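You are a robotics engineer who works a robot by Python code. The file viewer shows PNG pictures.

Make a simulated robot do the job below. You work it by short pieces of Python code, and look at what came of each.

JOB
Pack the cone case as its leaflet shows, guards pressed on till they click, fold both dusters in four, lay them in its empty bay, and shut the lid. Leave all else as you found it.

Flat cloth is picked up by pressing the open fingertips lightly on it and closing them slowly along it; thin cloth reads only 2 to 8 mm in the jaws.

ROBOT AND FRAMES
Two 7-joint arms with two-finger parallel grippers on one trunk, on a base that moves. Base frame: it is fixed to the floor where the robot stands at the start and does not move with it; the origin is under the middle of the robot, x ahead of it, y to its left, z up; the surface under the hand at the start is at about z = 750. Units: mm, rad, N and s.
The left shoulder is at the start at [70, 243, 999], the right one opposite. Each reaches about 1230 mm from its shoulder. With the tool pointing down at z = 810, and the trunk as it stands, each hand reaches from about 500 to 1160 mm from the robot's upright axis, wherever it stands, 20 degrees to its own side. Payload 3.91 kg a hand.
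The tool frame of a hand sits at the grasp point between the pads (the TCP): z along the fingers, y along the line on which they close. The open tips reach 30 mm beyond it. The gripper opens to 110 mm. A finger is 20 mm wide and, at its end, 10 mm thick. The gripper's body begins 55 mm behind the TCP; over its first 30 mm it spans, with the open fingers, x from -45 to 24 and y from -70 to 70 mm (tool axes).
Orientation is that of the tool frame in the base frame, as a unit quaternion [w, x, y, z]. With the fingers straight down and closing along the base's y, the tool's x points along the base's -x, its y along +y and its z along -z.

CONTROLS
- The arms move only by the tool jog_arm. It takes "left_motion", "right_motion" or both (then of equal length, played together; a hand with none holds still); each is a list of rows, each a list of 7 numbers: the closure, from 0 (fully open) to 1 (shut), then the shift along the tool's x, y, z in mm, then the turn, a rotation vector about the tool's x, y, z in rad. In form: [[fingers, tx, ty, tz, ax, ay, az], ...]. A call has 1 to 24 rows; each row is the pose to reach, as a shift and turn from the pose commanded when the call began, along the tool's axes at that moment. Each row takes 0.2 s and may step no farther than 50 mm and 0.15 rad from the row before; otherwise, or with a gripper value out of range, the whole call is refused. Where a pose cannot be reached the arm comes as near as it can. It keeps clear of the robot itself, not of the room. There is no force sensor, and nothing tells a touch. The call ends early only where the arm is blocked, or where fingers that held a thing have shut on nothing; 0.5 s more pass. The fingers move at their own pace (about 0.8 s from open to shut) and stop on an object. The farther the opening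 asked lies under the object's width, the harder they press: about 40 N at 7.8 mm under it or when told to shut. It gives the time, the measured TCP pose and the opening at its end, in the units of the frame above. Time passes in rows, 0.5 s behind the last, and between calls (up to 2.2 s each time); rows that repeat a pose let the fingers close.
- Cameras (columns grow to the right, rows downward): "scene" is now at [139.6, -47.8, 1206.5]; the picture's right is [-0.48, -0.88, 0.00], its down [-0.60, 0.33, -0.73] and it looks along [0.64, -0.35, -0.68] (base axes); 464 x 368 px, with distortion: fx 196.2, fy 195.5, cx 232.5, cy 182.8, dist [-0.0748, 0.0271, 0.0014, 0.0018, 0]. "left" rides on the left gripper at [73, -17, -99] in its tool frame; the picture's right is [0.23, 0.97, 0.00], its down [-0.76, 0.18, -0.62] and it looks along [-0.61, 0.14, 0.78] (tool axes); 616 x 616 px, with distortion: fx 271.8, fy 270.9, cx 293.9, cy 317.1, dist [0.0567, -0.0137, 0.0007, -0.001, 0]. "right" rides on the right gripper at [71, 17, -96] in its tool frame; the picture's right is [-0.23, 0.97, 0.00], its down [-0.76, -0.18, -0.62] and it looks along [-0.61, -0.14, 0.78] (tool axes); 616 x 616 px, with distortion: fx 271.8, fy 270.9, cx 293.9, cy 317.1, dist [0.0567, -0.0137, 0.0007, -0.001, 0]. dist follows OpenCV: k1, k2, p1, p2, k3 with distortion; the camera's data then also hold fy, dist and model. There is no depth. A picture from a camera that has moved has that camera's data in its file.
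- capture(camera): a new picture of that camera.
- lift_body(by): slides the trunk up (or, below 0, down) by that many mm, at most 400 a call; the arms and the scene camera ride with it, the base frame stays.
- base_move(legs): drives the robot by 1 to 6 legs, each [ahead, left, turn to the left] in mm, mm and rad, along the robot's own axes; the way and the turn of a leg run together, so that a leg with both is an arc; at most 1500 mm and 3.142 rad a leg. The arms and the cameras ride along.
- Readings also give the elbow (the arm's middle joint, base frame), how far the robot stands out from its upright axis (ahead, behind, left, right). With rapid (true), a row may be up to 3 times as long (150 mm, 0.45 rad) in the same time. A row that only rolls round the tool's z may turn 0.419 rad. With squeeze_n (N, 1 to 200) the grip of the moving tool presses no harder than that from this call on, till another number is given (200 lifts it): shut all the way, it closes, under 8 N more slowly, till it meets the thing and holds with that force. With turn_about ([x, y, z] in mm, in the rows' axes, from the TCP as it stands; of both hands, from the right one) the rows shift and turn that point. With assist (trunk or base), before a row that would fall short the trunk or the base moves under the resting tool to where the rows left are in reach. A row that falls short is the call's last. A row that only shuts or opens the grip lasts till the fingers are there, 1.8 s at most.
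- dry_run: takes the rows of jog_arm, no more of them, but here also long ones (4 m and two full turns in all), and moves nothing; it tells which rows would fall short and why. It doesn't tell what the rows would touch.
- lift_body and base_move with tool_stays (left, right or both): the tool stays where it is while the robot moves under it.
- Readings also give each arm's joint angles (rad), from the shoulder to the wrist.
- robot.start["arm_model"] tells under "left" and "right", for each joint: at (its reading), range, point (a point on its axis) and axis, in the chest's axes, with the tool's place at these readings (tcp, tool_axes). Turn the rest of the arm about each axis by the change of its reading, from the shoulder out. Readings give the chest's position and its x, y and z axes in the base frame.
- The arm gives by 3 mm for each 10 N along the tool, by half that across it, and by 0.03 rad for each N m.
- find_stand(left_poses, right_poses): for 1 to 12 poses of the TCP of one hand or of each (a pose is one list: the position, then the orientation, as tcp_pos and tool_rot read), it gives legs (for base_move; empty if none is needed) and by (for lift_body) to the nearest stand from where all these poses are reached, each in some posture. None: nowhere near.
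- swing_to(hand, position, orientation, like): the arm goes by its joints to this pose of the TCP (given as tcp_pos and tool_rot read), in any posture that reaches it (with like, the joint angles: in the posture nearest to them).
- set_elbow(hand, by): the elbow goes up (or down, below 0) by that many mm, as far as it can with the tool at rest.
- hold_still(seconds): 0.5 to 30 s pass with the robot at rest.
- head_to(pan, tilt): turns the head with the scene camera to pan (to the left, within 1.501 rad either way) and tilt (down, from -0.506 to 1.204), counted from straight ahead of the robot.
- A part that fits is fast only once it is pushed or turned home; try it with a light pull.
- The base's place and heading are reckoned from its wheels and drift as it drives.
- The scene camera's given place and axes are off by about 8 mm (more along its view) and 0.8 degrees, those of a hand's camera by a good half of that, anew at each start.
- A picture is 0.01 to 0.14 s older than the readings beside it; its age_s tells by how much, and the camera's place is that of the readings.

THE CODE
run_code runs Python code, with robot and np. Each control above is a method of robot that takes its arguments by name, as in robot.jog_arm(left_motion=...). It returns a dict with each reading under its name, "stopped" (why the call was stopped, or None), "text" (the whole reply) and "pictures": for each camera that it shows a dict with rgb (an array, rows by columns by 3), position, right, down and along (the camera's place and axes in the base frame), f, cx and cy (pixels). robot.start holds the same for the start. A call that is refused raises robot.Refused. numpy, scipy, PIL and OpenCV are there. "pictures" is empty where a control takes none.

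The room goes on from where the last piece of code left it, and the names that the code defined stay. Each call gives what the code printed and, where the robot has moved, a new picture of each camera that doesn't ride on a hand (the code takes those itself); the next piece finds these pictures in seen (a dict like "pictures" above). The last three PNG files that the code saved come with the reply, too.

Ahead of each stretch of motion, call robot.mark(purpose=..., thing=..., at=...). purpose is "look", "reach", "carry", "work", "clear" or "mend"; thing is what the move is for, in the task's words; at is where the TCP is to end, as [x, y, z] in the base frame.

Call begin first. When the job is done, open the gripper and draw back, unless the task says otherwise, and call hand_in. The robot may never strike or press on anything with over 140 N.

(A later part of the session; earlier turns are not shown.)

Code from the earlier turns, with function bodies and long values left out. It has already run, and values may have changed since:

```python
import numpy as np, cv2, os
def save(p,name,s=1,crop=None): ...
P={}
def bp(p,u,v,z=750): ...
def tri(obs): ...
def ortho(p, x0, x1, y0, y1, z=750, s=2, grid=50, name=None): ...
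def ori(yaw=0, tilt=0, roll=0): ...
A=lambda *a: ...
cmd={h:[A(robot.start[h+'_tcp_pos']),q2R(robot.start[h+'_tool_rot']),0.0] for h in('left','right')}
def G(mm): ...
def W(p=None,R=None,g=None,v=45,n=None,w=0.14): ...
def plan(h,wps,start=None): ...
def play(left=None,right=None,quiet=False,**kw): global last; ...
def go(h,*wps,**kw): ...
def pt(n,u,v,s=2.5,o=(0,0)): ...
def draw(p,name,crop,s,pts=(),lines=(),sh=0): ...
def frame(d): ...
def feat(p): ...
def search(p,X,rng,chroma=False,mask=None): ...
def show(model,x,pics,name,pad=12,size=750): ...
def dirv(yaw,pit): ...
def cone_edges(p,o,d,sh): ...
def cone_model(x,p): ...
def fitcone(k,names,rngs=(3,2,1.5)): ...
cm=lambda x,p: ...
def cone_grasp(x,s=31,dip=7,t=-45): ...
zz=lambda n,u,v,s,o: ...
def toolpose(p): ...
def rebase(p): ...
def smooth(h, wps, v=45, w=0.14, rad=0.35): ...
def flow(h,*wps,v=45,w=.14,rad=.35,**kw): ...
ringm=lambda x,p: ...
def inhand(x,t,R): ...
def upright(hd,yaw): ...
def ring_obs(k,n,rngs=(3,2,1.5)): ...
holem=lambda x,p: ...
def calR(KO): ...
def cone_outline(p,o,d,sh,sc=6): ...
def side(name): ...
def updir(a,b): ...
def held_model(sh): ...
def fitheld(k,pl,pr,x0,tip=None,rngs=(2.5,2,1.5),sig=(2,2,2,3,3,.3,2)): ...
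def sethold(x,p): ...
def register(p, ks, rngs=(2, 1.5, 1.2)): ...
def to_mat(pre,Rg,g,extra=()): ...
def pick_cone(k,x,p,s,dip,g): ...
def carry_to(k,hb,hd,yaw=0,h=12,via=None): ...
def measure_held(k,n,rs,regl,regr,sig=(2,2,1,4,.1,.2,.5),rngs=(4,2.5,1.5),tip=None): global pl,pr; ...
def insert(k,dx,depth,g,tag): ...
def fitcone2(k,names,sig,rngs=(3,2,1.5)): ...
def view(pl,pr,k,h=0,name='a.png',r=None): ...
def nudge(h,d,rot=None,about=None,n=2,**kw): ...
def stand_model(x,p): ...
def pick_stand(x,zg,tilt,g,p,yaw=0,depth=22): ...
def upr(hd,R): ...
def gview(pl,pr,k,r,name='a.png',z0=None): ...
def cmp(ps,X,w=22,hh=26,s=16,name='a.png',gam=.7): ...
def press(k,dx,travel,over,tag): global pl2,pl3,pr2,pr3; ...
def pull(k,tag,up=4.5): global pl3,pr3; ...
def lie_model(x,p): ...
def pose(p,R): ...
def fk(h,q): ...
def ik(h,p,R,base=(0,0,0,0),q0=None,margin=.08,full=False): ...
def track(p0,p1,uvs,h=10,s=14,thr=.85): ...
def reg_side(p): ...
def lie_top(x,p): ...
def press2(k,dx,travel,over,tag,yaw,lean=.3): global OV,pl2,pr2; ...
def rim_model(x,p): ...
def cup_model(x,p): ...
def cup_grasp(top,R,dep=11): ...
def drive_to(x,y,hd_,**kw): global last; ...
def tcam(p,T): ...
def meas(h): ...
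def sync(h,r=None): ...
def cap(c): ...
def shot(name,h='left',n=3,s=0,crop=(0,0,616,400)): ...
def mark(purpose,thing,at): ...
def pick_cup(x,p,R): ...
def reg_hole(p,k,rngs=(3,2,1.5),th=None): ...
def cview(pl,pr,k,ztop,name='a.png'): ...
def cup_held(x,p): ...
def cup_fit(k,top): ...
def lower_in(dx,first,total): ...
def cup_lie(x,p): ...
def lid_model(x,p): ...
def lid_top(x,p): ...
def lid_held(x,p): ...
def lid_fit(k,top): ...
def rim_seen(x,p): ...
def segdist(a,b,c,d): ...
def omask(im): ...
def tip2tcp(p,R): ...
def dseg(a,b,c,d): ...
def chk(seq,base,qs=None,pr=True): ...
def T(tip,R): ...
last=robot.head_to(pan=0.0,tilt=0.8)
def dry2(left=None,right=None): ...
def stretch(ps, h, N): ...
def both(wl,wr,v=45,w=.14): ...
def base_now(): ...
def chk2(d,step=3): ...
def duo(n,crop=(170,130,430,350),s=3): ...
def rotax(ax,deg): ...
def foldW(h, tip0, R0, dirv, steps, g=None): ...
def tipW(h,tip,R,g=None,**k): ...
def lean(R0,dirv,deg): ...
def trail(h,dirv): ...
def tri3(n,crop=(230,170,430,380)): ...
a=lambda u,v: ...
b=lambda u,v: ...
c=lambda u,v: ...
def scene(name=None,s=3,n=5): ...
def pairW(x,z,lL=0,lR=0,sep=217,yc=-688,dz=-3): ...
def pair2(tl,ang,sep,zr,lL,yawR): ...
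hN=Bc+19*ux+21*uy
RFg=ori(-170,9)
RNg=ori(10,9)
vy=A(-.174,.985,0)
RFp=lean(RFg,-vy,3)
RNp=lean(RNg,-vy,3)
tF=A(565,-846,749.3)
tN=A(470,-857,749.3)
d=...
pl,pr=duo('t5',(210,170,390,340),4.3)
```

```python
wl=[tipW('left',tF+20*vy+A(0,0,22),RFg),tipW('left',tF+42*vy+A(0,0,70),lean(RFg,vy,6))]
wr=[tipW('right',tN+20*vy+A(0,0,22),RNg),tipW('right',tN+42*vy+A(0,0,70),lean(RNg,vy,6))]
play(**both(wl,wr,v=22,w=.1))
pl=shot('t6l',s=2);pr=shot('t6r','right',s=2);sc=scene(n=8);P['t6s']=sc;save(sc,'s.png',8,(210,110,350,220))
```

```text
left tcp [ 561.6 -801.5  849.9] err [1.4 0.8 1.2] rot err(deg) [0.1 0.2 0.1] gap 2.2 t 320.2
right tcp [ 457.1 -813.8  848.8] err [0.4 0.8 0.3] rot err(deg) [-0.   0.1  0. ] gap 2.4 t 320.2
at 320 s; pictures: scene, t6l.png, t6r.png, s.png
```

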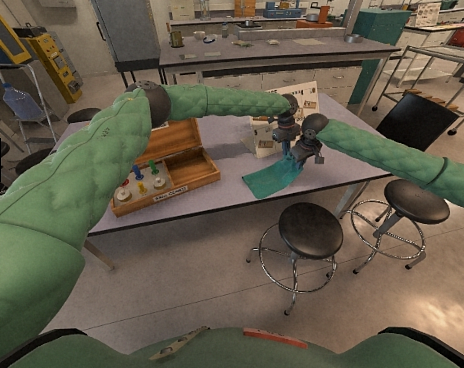

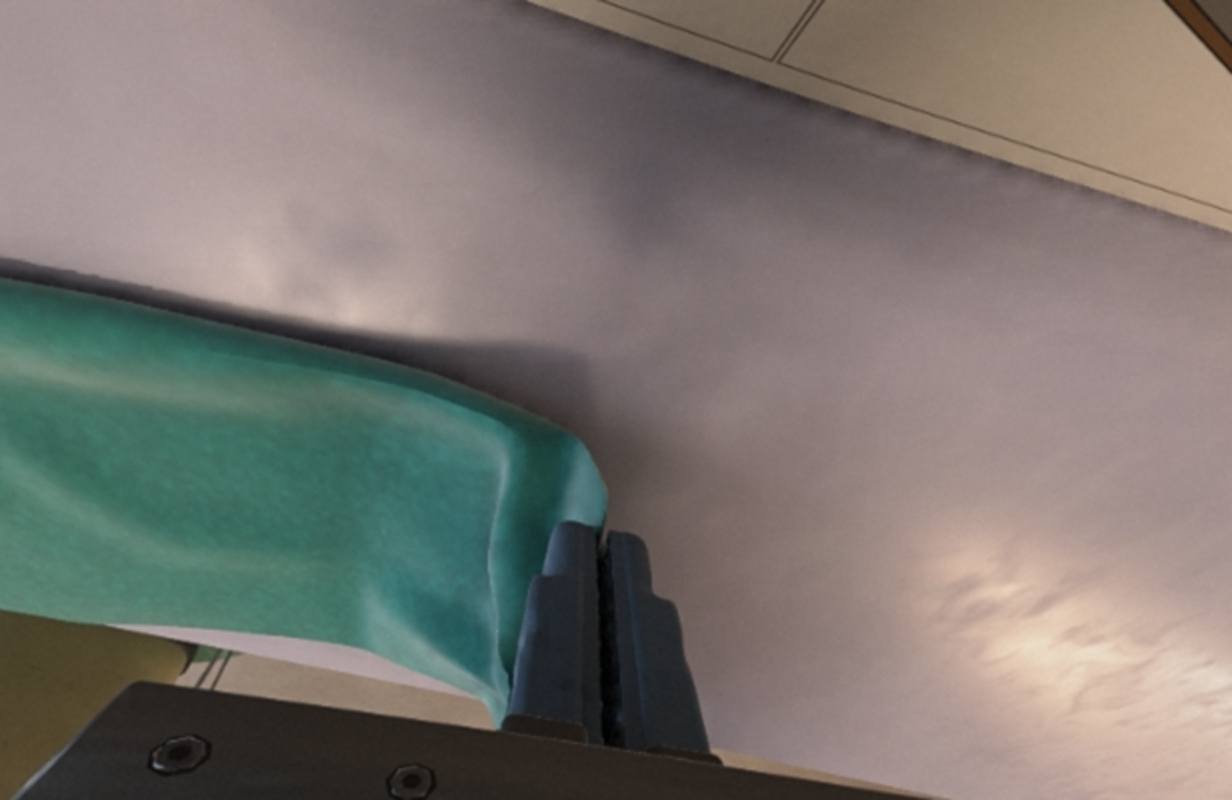

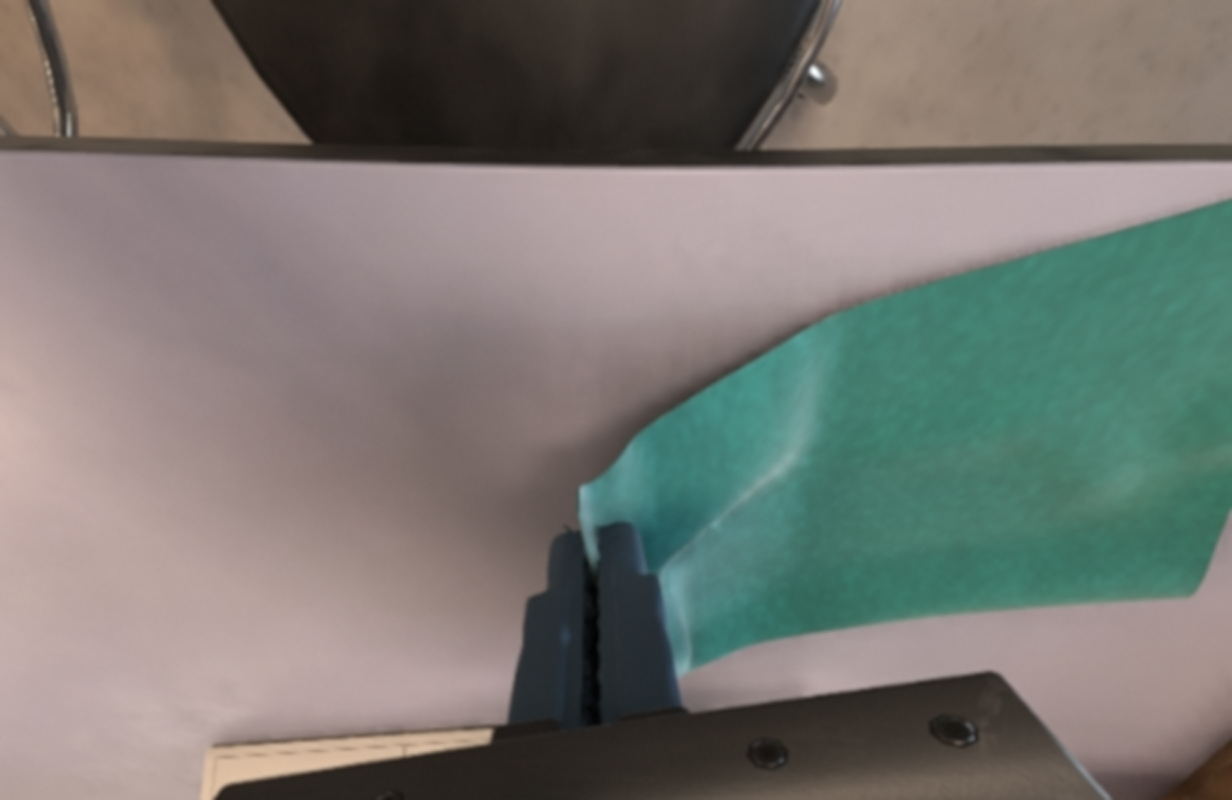

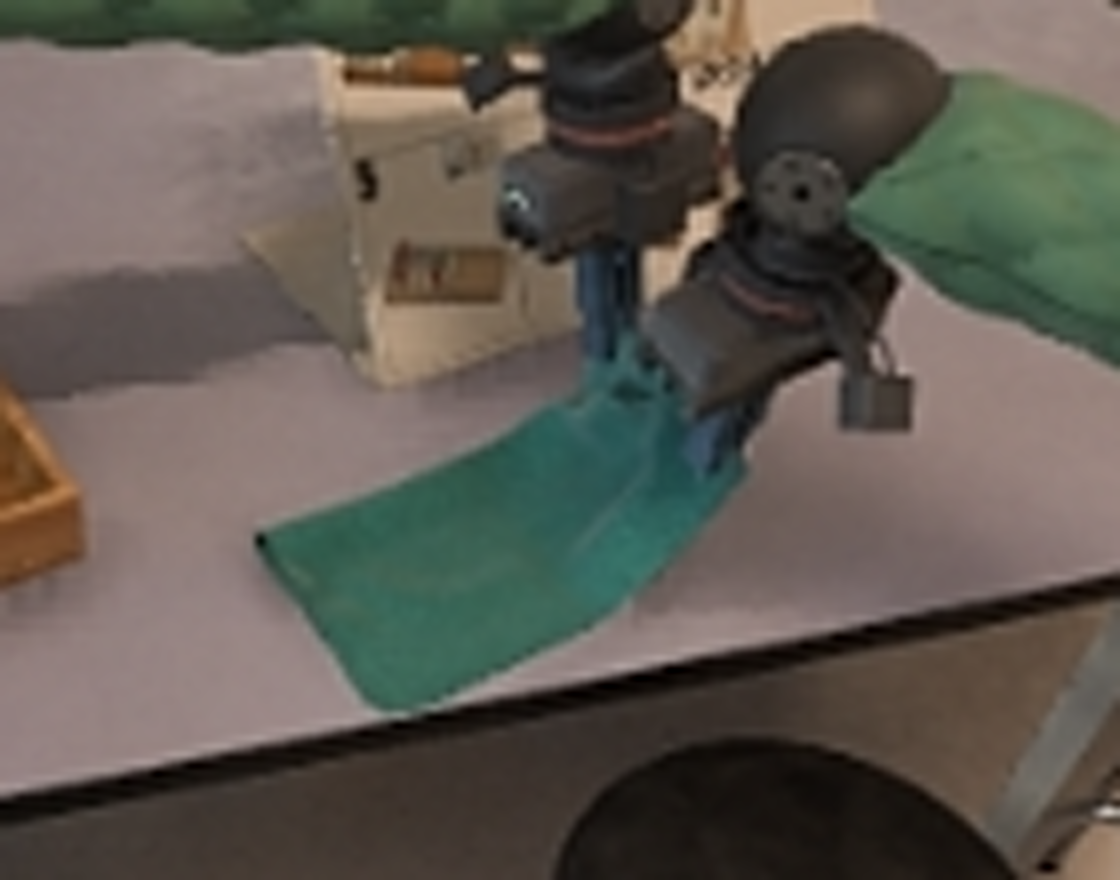

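```python
print('spine end',tri([pt('t6s',258,540,8,(210,110)),pt('t6r',1197,595,2)]),bp(*pt('t6r',1197,595,2),757))
print('open corner',bp(*pt('t6s',380,712,8,(210,110)),751), 'edge',bp(*pt('t6r',1230,199,2),752),bp(*pt('t6r',840,312,2),752))
print('t2l corner',bp(*pt('t2l',441,456,2),752),'spine',bp(*pt('t2l',736,430,2),757))
for h in('left','right'): p_,R_=meas(h);print(h,p_+30*R_[:,2])
ortho(sc,370,680,-920,-550,752,2.6,50,'b.png')
```

```text
spine end (array([ 525.8, -588.8,  765. ]), [0.6, 0.6]) [ 534.3 -578.3  757. ]
open corner [ 405.7 -614.8  751. ] edge [ 402.5 -660.6  752. ] [ 424.2 -746.8  752. ]
t2l corner [ 396.6 -611.2  752. ] spine [ 540.8 -589.4  757. ]
left [ 557.4 -805.3  820.4]
right [ 462.2 -816.   819.3]
at 320 s; pictures: b.png
```

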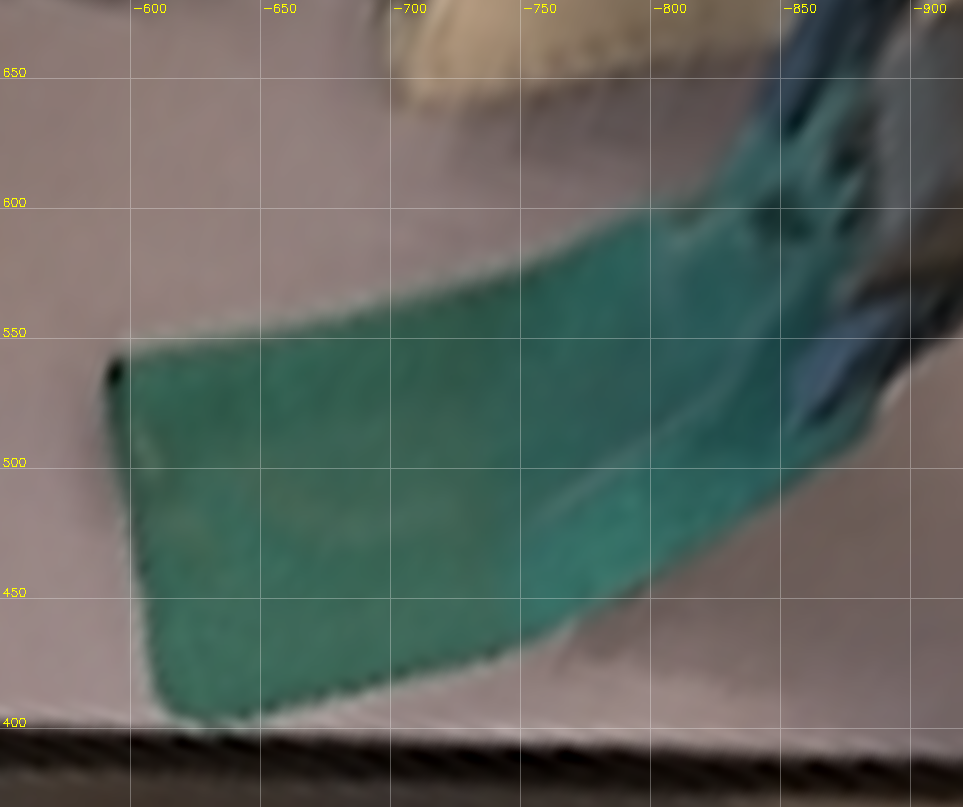

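```python
arcp=[(.22,848,14),(.47,855,24),(.74,833,34),(.93,795,41),(1,769,43)]
sL=A(557,-805,0);eL=A(523,-627,0);sR=A(462,-816,0);eR=A(429,-643,0)
wl=[tipW('left',sL+(eL-sL)*t+A(0,0,z),lean(RFg,vy,l)) for t,z,l in arcp]
wr=[tipW('right',sR+(eR-sR)*t+A(0,0,z),lean(RNg,vy,l*.8)) for t,z,l in arcp]
d=both(wl,wr,v=27,w=.1);dry2(**d);chk2(d,4)
```

```text
10 every row is in reach
3 | l e0 j4 1.52 j5 1.72 j6 -0.95 j7 -1.55 elb [491, -155, 1159] obs 177 | r e0 j4 2.08 j5 0.96 j6 -1.76 j7 0.67 elb [70, -1053, 1017] obs 288 | arms 131
7 | l e0 j4 1.75 j5 1.54 j6 -0.63 j7 -1.57 elb [479, -26, 1098] obs 203 | r e0 j4 2.10 j5 0.75 j6 -1.93 j7 0.84 elb [141, -998, 995] obs 290 | arms 131
9 | l e0 j4 1.77 j5 1.49 j6 -0.54 j7 -1.60 elb [469, -1, 1071] obs 211 | r e0 j4 2.07 j5 0.71 j6 -1.93 j7 0.90 elb [160, -980, 991] obs 287 | arms 132
at 320 s; pictures: scene
```

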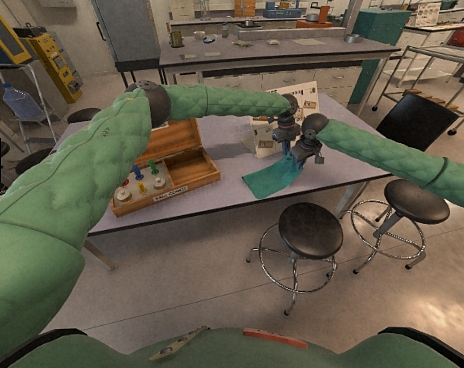

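```python
wl=[tipW('left',sL+(eL-sL)*t+A(0,0,z),lean(RFg,vy,l*.87)) for t,z,l in arcp]
d=both(wl,wr,v=27,w=.1)
mark('work','green duster',d['right'][-1][0])
play(**d)
pl=shot('t7l',s=2);pr=shot('t7r','right',s=2);sc=scene(n=8);P['t7s']=sc;save(sc,'s.png',8,(190,110,330,220))
```

```text
left tcp [ 524.6 -609.6  792.7] err [1.7 0.5 0.3] rot err(deg) [0.3 0.1 0.4] gap 2.2 t 323.5
right tcp [ 421.2 -628.1  793.5] err [0.6 0.3 0.3] rot err(deg) [0.  0.2 0.1] gap 2.2 t 323.5
at 324 s; pictures: scene, t7l.png, t7r.png, s.png
```

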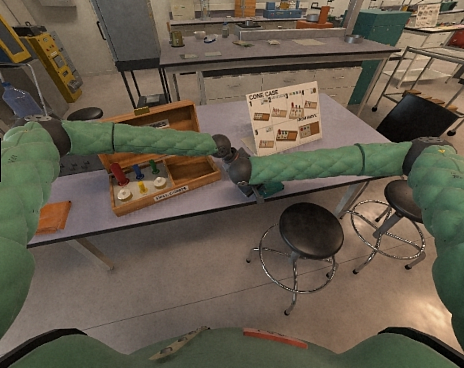

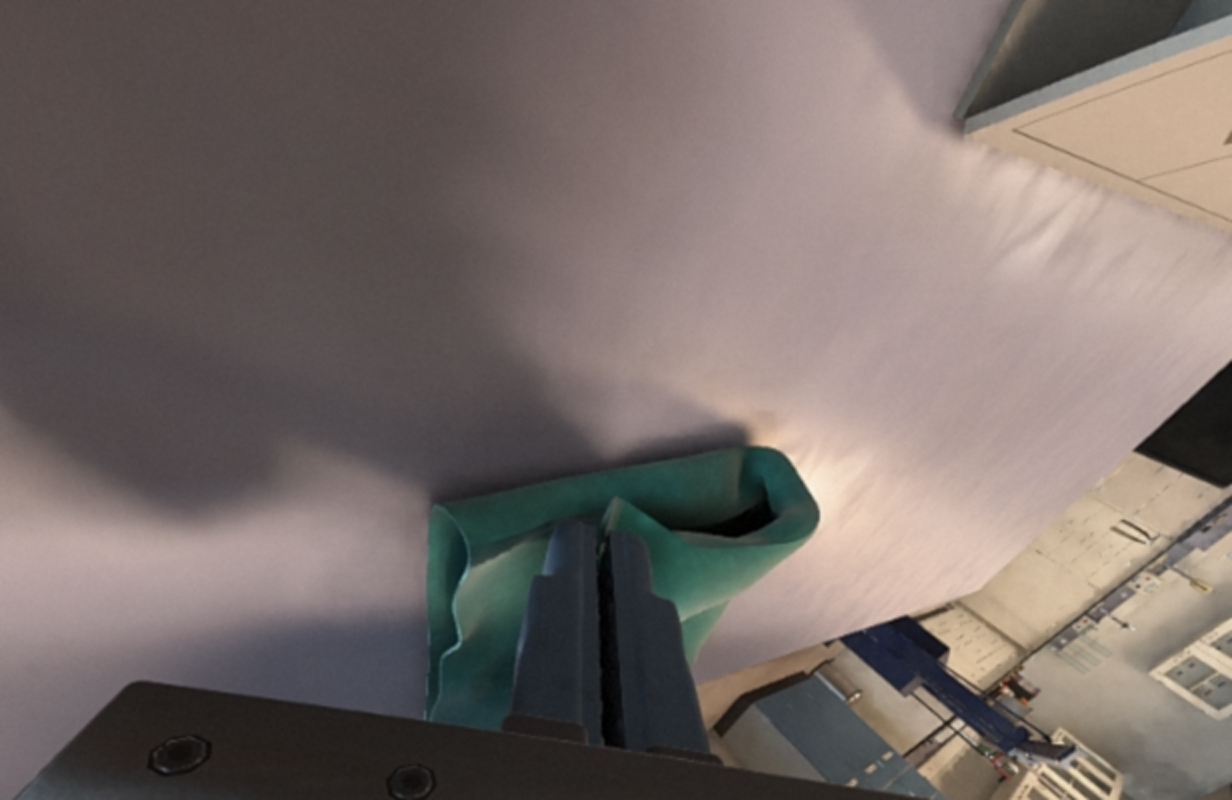

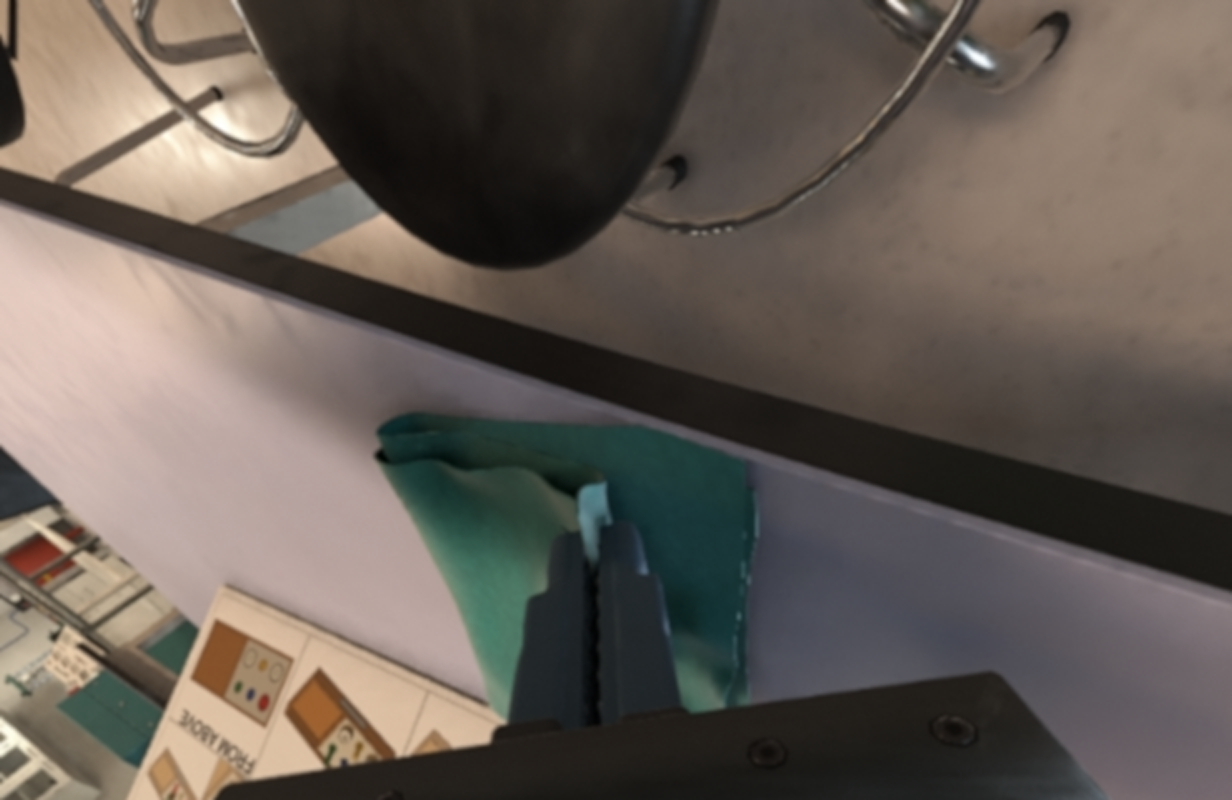

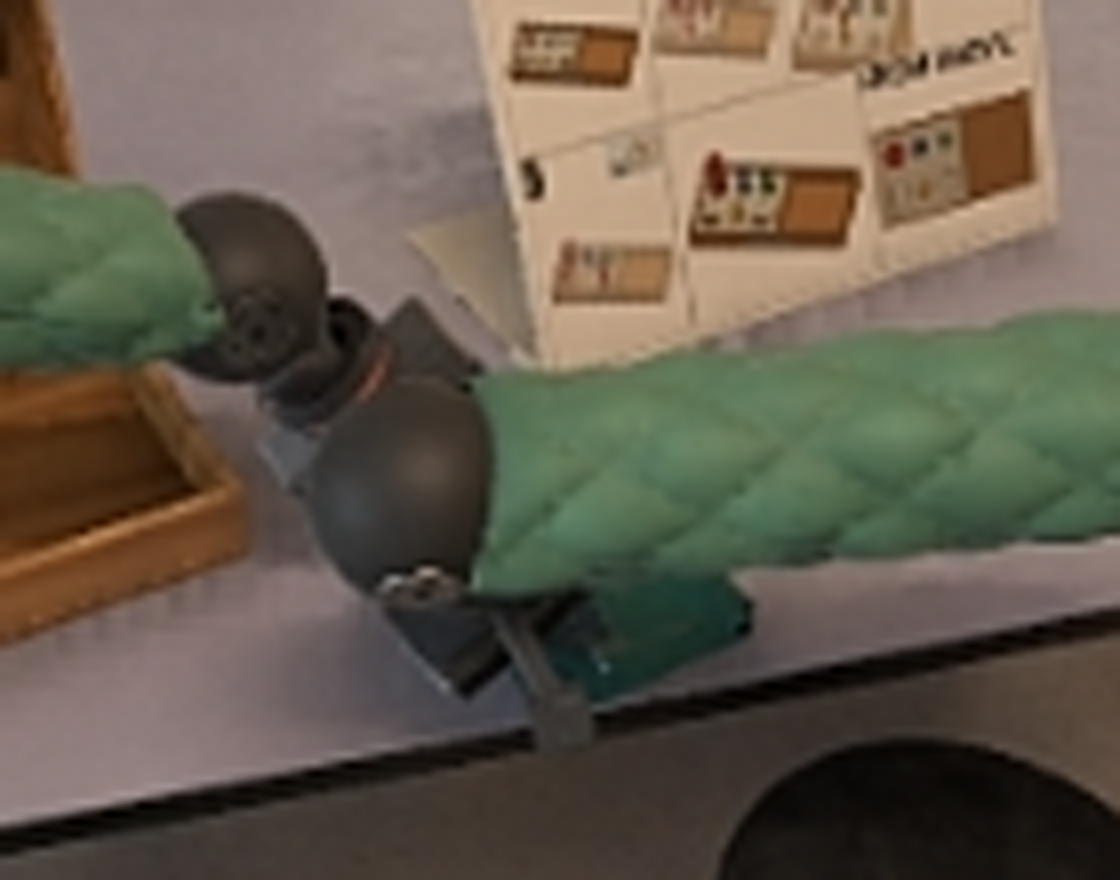

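```python
print('spine end',bp(*pt('t7l',430,508,2),755),'corner',bp(*pt('t7r',748,462,2),751),bp(*pt('t7r',757,500,2),751))
print('loop L',bp(*pt('t7l',760,447,2),757),'loop R',bp(*pt('t7r',378,432,2),757))
for h in('left','right'): p_,R_=meas(h);print(h,p_+30*R_[:,2])
im=np.hstack([draw(pl,None,(260,220,350,320),8,sh=.7),draw(pr,None,(255,215,345,315),8,sh=.7)]);save((255*(im/255.)**.55).astype('u1'),'a.png')
```

```text
spine end [ 531.8 -585.1  755. ] corner [ 398. -611.  751.] [ 407.8 -606.9  751. ]
loop L [ 553.1 -693.8  757. ] loop R [ 424.4 -742.   757. ]
left [ 523.2 -628.   769.1]
right [ 428.7 -643.8  769. ]
at 324 s; pictures: a.png
```

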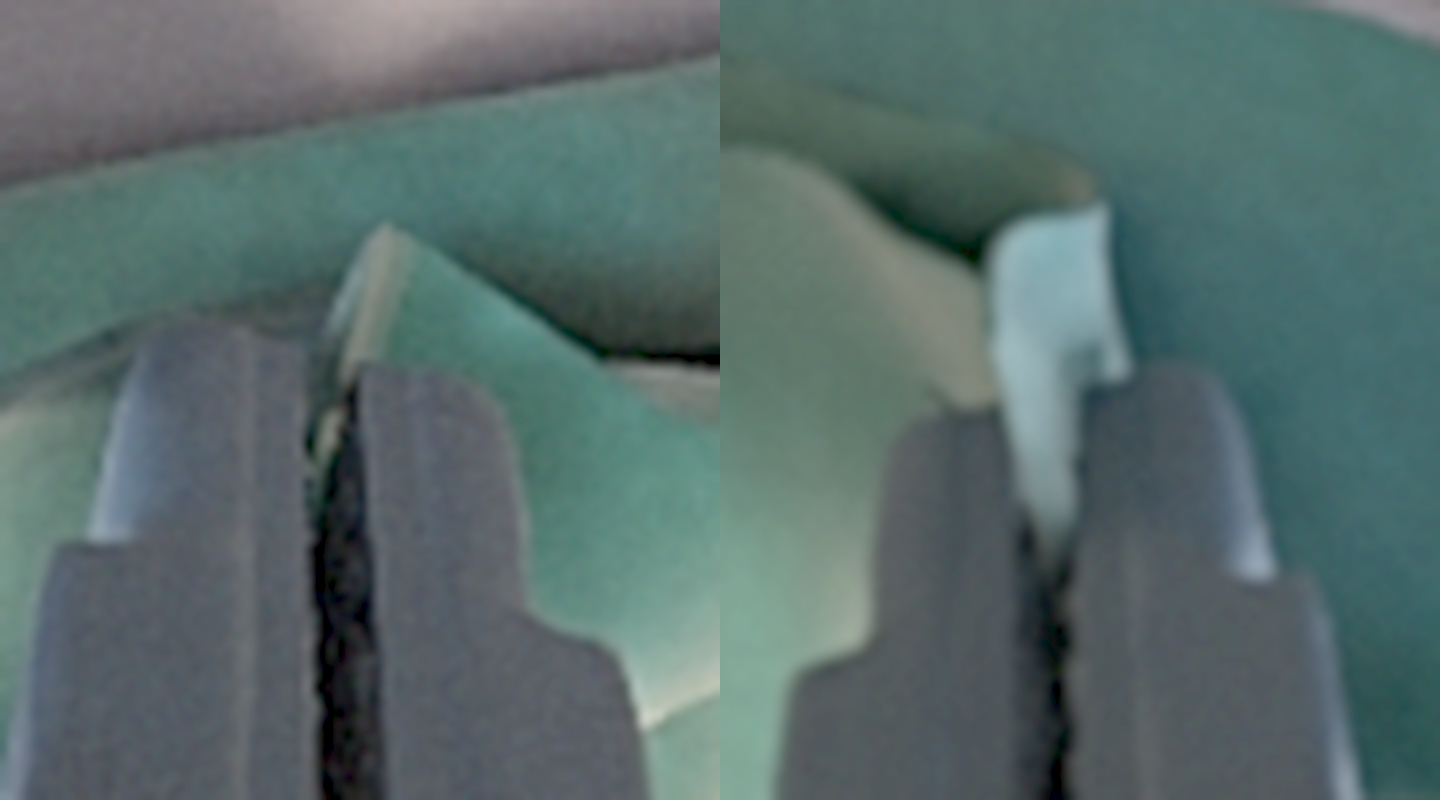

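```python
mark('clear','green duster',cmd['right'][0]+A(0,20,40))
rows={}
for h,sh in(('left',5*vy+A(0,0,1)),('right',1*vy)):
    p0=cmd[h][0]+sh;p1=p0+19*trail(h,vy);rows[h]=plan(h,[W(p0,n=1),W(p1,g=G(40),n=2),W(p1-24*cmd[h][1][:,2]+10*vy,n=2)])
play(**rows)
pl=shot('t8l');pr=shot('t8r','right')
im=np.hstack([draw(pl,None,(190,170,430,370),3.3),draw(pr,None,(170,160,410,360),3.3)]);save((255*(im/255.)**.7).astype('u1'),'a.png')
```

```text
left tcp [ 525.5 -594.8  823.7] err [ 1.4  0.5 -0.1] rot err(deg) [0.  0.3 0.2] gap 40.2 t 325.1
right tcp [ 416.8 -621.   823.1] err [ 1.4 -0.4 -0.4] rot err(deg) [-0.1  0.2  0.1] gap 40.4 t 325.1
at 325 s; pictures: scene, a.png
```

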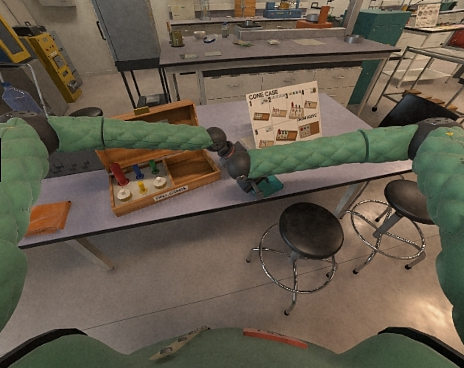

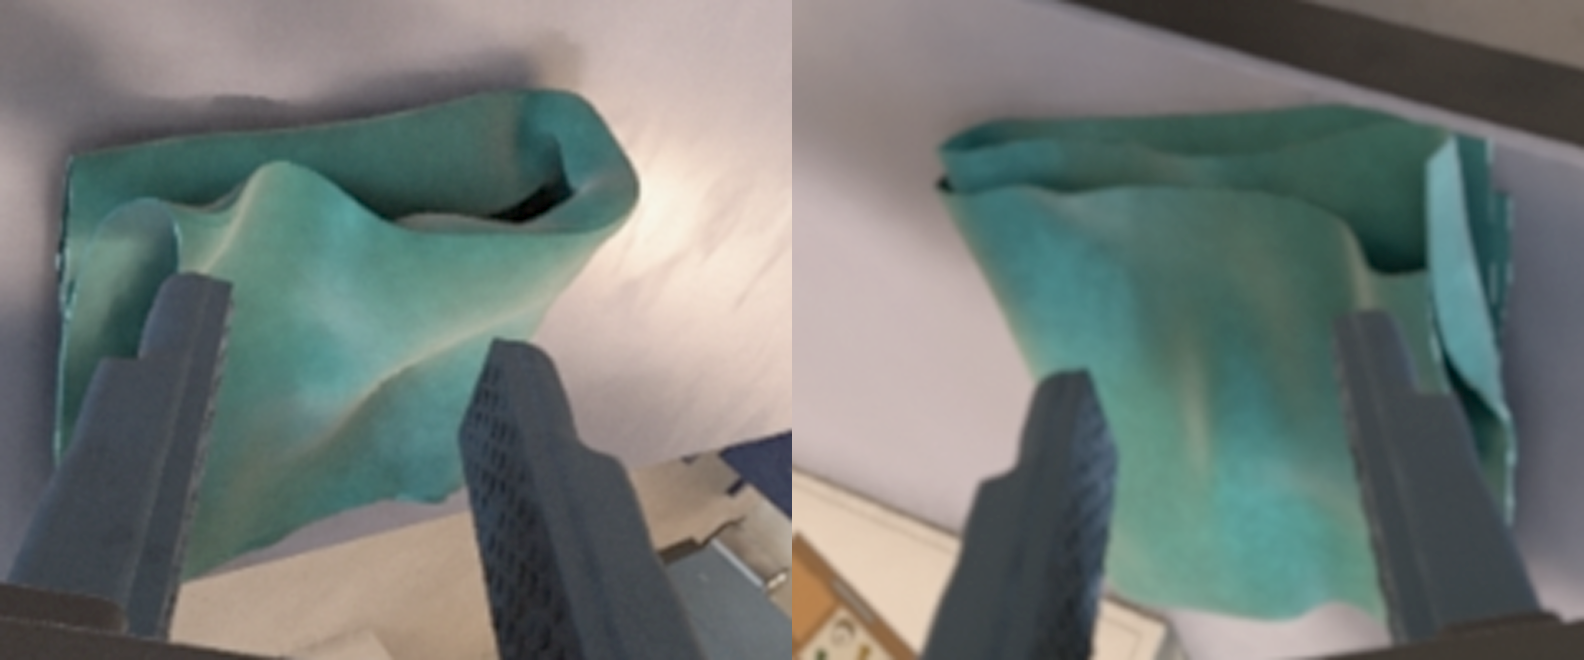

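```python
zt=797.5
print('q1r inner FR',bp(*pt('q1r',1013,723),zt),'inner FL',bp(*pt('q1r',1416,666),zt),'outer FR',bp(*pt('q1r',996,713),zt))
print('q1l inner FR',bp(*pt('q1l',1047,633),zt),'outer',bp(*pt('q1l',1020,652),zt))
sc=P['r9s'];ortho(P['q6s'],480,820,-540,-200,zt,3,50,'a.png');print(P['q6s']['cx'],sc['cx'])
ortho(P['q1r'],480,820,-540,-200,zt,3,50,'b.png')
pl=shot('t9l');pr=shot('t9r','right')
print('spine near',tri([pt('t9r',940-792,152,3.3,(170,160)),pt('t9l',445,500,3.3,(190,170))]))
save(np.hstack([ortho(pl,380,600,-780,-560,760,3.3,25),ortho(pr,380,600,-780,-560,760,3.3,25)]),'c.png')
```

```text
q1r inner FR [ 558.9 -485.1  797.5] inner FL [ 522.4 -302.6  797.5] outer FR [ 552.1 -496.2  797.5]
q1l inner FR [ 556.7 -486.5  797.5] outer [ 549.1 -497.5  797.5]
232.5 231.4
spine near (array([ 424.2, -732.4,  764.2]), [0.1, 0.1])
at 325 s; pictures: a.png, b.png, c.png
```

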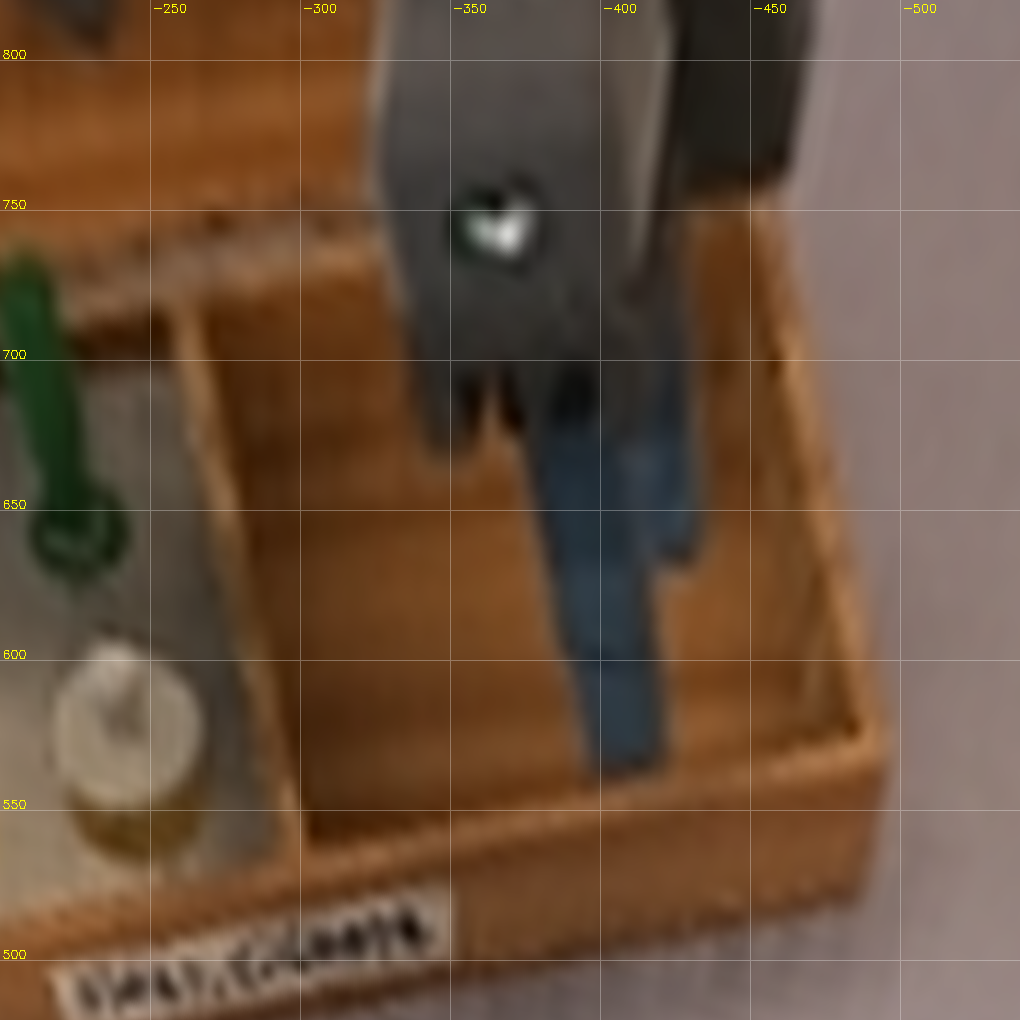

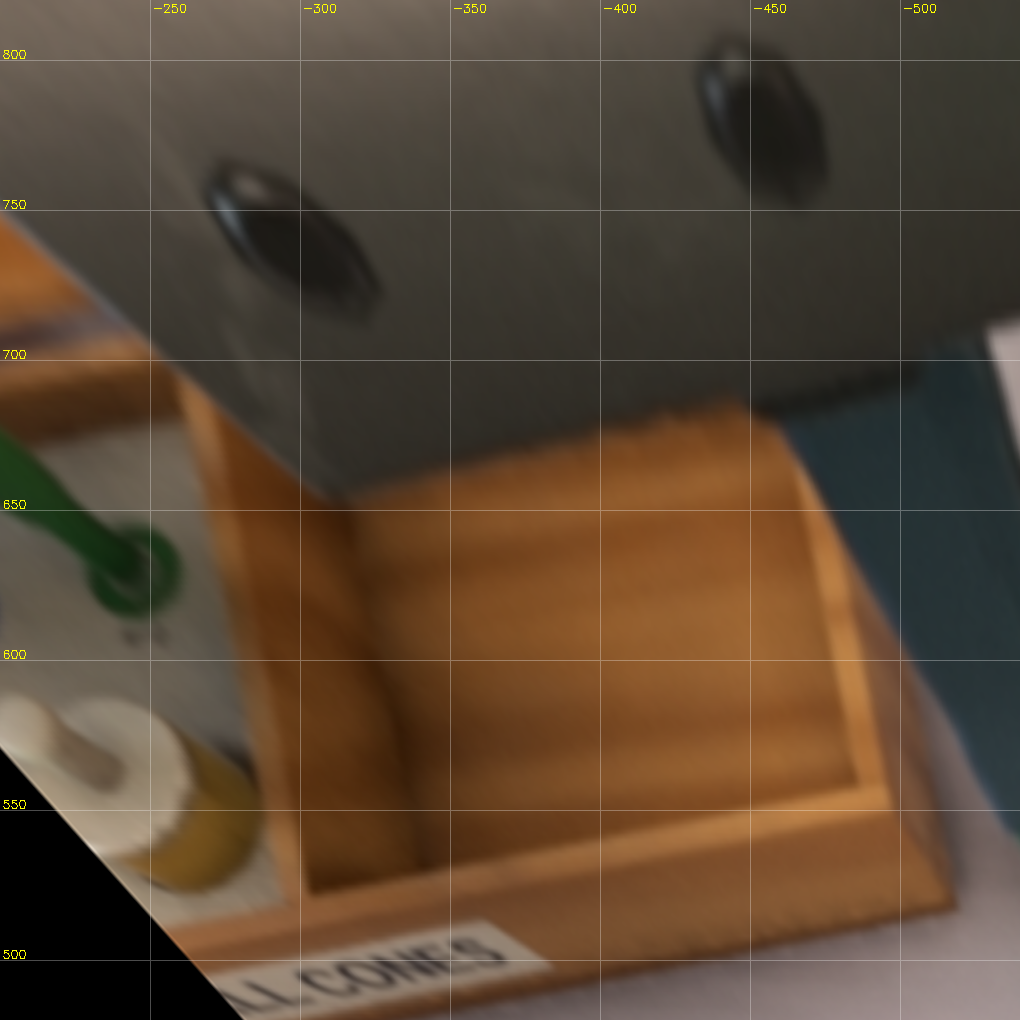

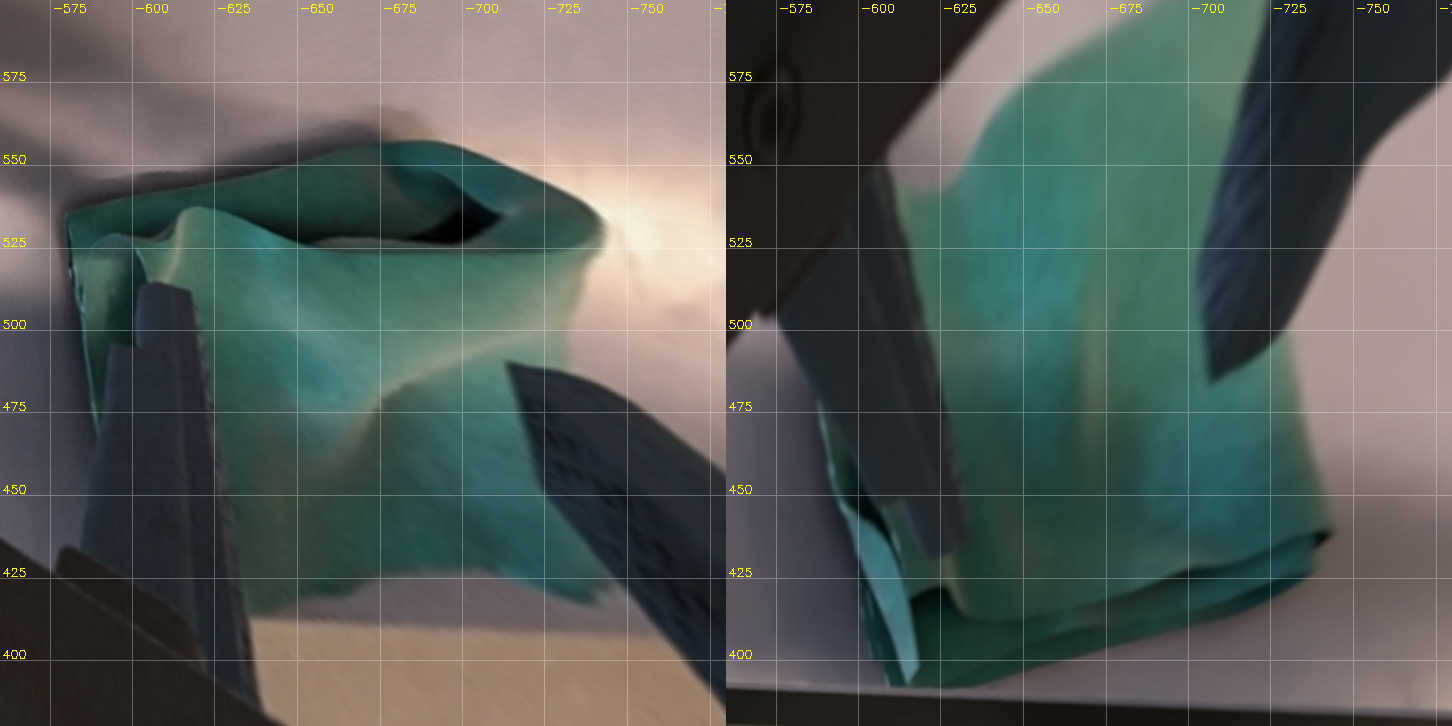

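```python
RG=ori(13,0);RO=ori(-94,0)
L=smooth('left',[W((520,-560,900),lean(ori(-160,6),vy,25)),W((490,-330,985),ori(-130,5)),W((510,0,985),ori(-100,3),G(56)),W((585,205,880),RO),tipW('left',(590,208,815),RO)])
R_=smooth('right',[W((425,-630,865),lean(ori(11,6),vy,22)),W((478,-690,865),RG,G(56)),tipW('right',(485,-696,812),RG)],v=30,w=.1)
print(len(L),len(R_));d=dict(left=L,right=R_);dry2(**d);chk2(d,4)
```

```text
22 8
22 every row is in reach
3 | l e0 j4 1.96 j5 1.64 j6 -0.97 j7 -1.13 elb [458, 54, 1226] obs 277 | r e0 j4 2.05 j5 1.18 j6 -1.63 j7 0.87 elb [152, -1021, 1104] obs 284 | arms 170
7 | l e0 j4 2.10 j5 1.74 j6 -1.25 j7 -0.88 elb [393, 170, 1270] obs 273 | r e0 j4 1.86 j5 1.39 j6 -1.48 j7 0.60 elb [122, -1039, 1081] obs 218 | arms 380
11 | l e0 j4 2.16 j5 1.70 j6 -1.40 j7 -0.83 elb [278, 301, 1234] obs 240 | r e0 j4 1.86 j5 1.39 j6 -1.48 j7 0.60 elb [122, -1039, 1081] obs 218 | arms 485
15 | l e0 j4 2.08 j5 1.62 j6 -1.50 j7 -0.91 elb [161, 374, 1179] obs 206 | r e0 j4 1.86 j5 1.39 j6 -1.48 j7 0.60 elb [122, -1039, 1081] obs 218 | arms 485
19 | l e0 j4 1.83 j5 1.54 j6 -1.42 j7 -1.14 elb [127, 388, 1159] obs 242 | r e0 j4 1.86 j5 1.39 j6 -1.48 j7 0.60 elb [122, -1039, 1081] obs 218 | arms 485
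21 | l e0 j4 1.73 j5 1.54 j6 -1.32 j7 -1.19 elb [137, 384, 1159] obs 261 | r e0 j4 1.86 j5 1.39 j6 -1.48 j7 0.60 elb [122, -1039, 1081] obs 218 | arms 485
at 325 s; pictures: scene
```

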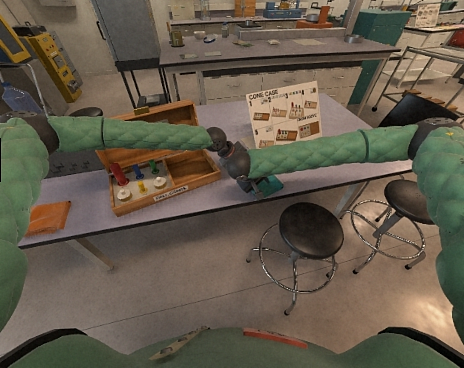

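```python
d=dict(left=L,right=stretch(R_,'right',14))
mark('reach','green duster',(485,-696,785))
play(**d)
pl=shot('aa1l',s=2);pr=shot('aa1r','right',s=2);sc=scene(n=8);P['aa1s']=sc
save(np.hstack([ortho(pr,370,600,-790,-560,760,3.3,25),ortho(pl,440,670,90,320,757,3.3,25)]),'c.png')
```

```text
left tcp [588.5 207.  843.5] err [ 0.1  0.6 -1.4] rot err(deg) [-0.2 -0.1  0.3] gap 55.2 t 330.8
right tcp [ 485.6 -696.4  841.5] err [ 1.5  0.8 -0.2] rot err(deg) [-0.1  0.1 -0.1] gap 55.4 t 330.8
at 331 s; pictures: scene, aa1l.png, aa1r.png, c.png
```

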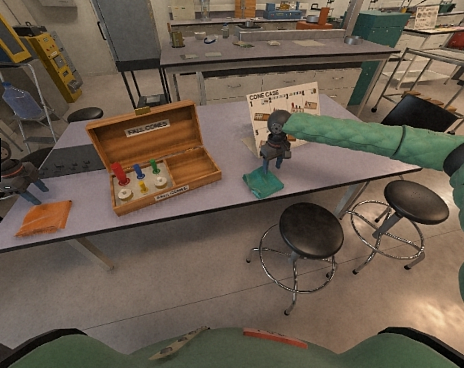

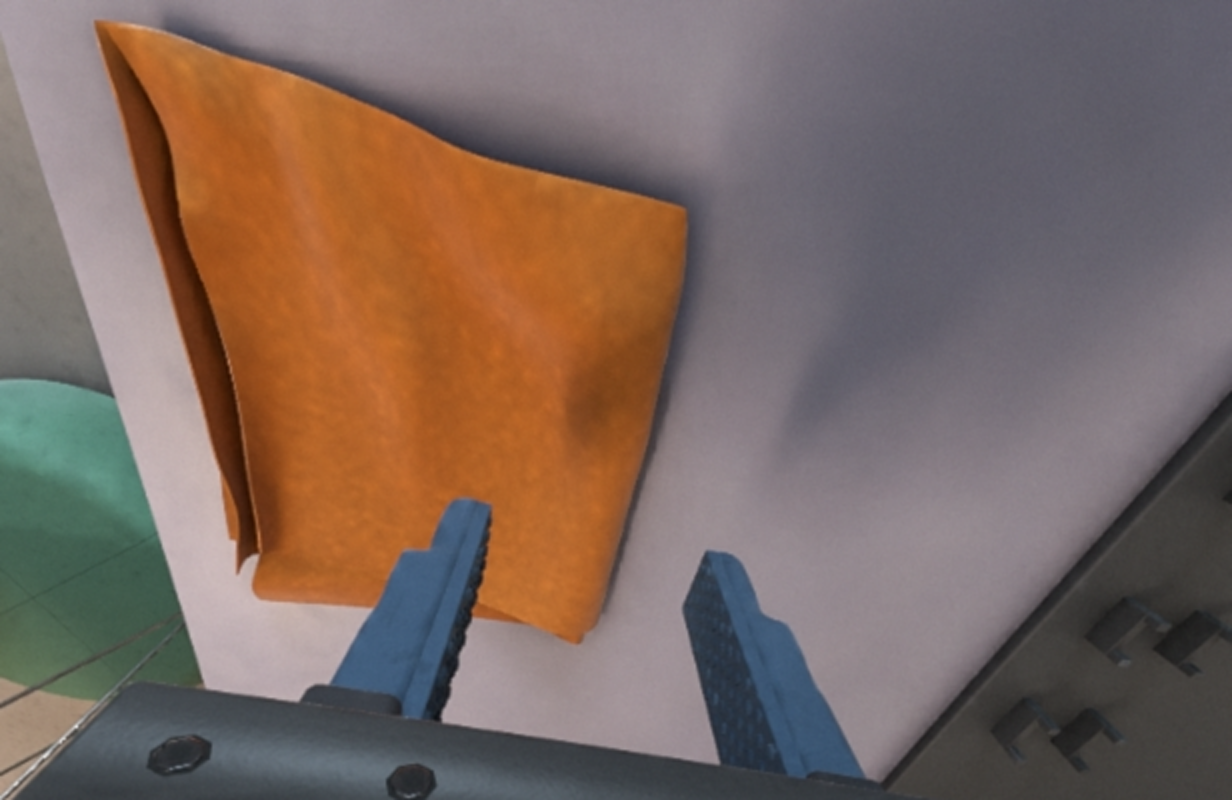

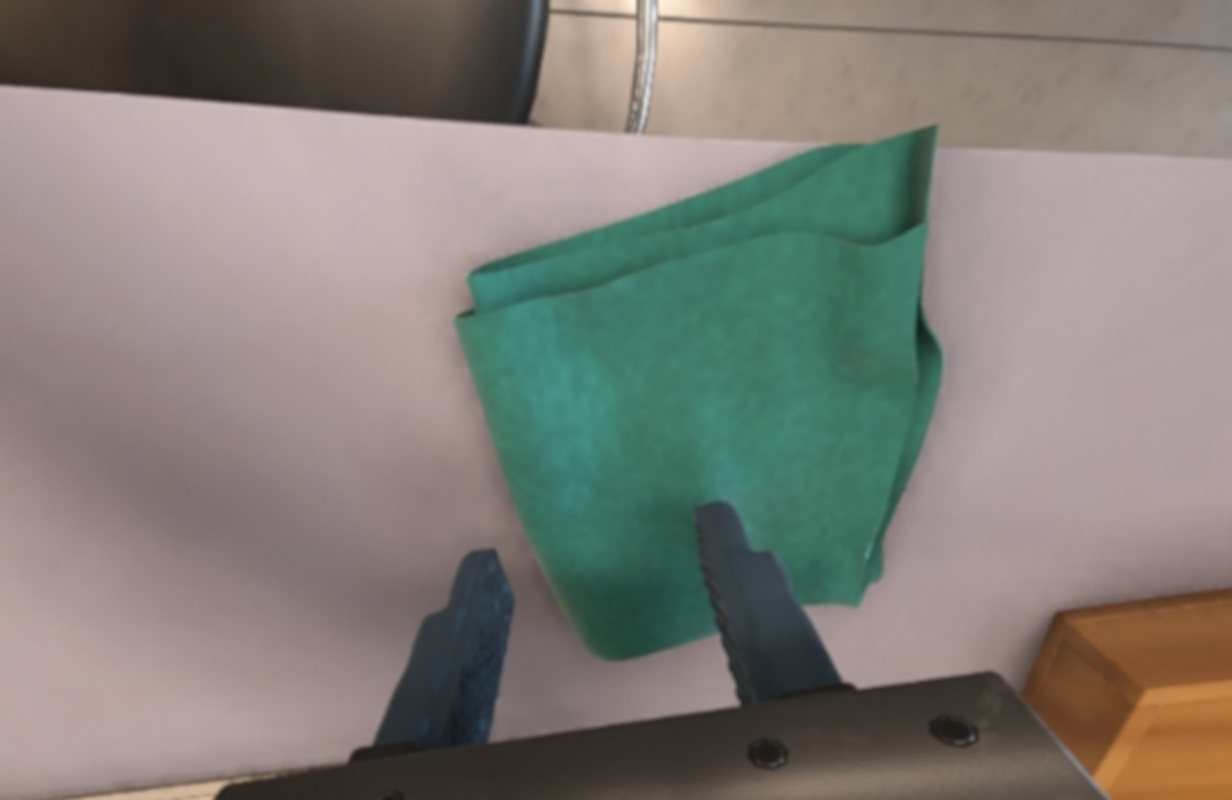

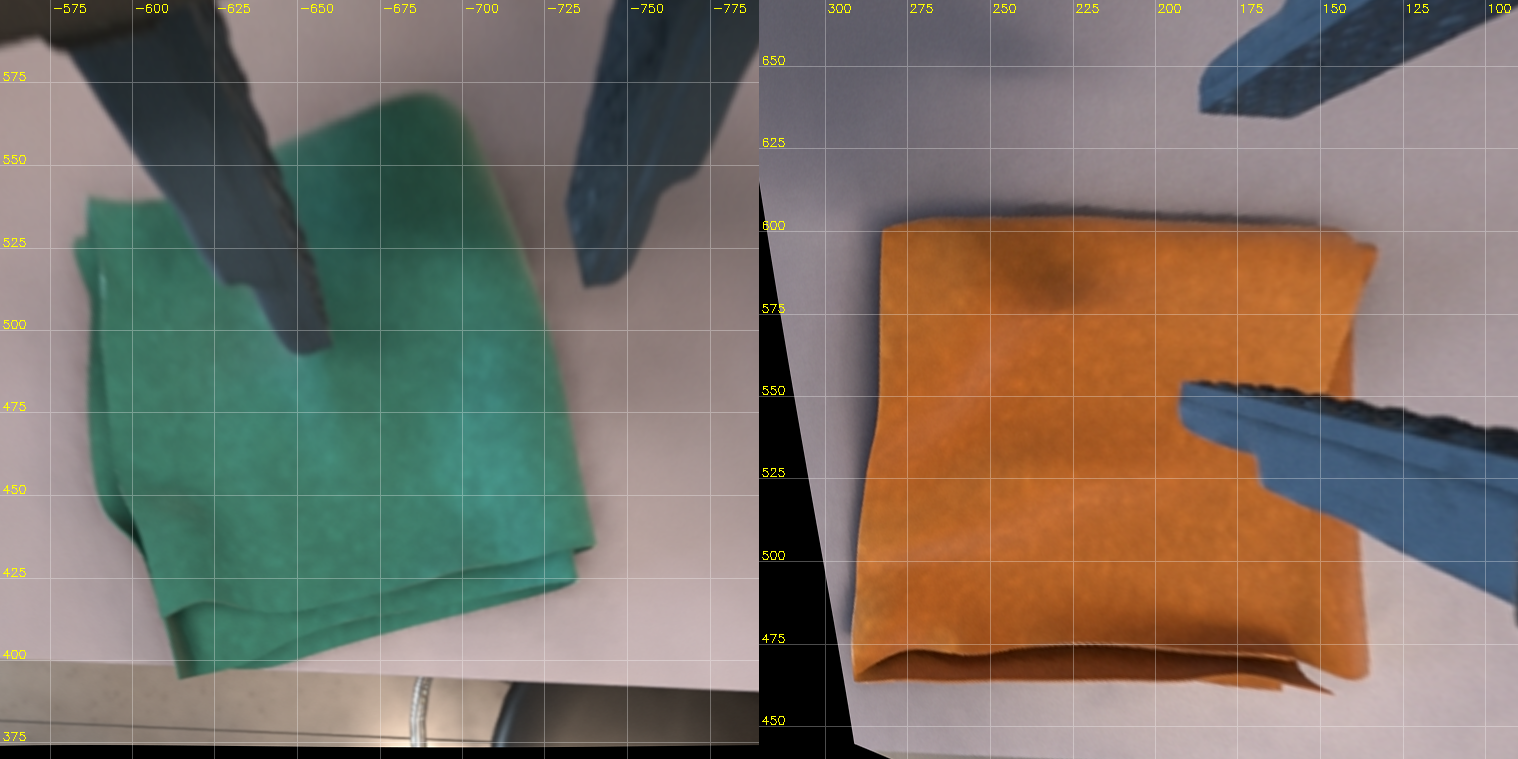

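```python
off={h:meas(h)[0]-cmd[h][0] for h in('left','right')}
ng=A(-.24,.971,0);RG=ori(14,0);RGp=lean(RG,-ng,3.5);tG=A(486.5,-702.7,749)
go('right',tipW('right',tG+A(0,0,22),RGp,G(54),n=2),tipW('right',tG,RGp,n=3))
pr=shot('aa2r','right');a_=draw(pr,None,(170,130,430,350),3)
mark('carry','green duster',(621,-345,800))
go('right',tipW('right',tG+16*ng,RGp,G(0),n=8))
pr=shot('aa3r','right');save(np.hstack([a_,draw(pr,None,(170,130,430,350),3)]),'a.png')
```

```text
right tcp [ 486.7 -704.3  782. ] err [1.3 1.  2.8] rot err(deg) [-0.5 -0.2 -0.1] gap 55.4 t 332.2
right tcp [ 483.2 -689.9  781.9] err [ 1.6 -0.2  2.7] rot err(deg) [-0.3 -0.1 -0.2] gap 7.3 t 334.1
at 334 s; pictures: scene, a.png
```

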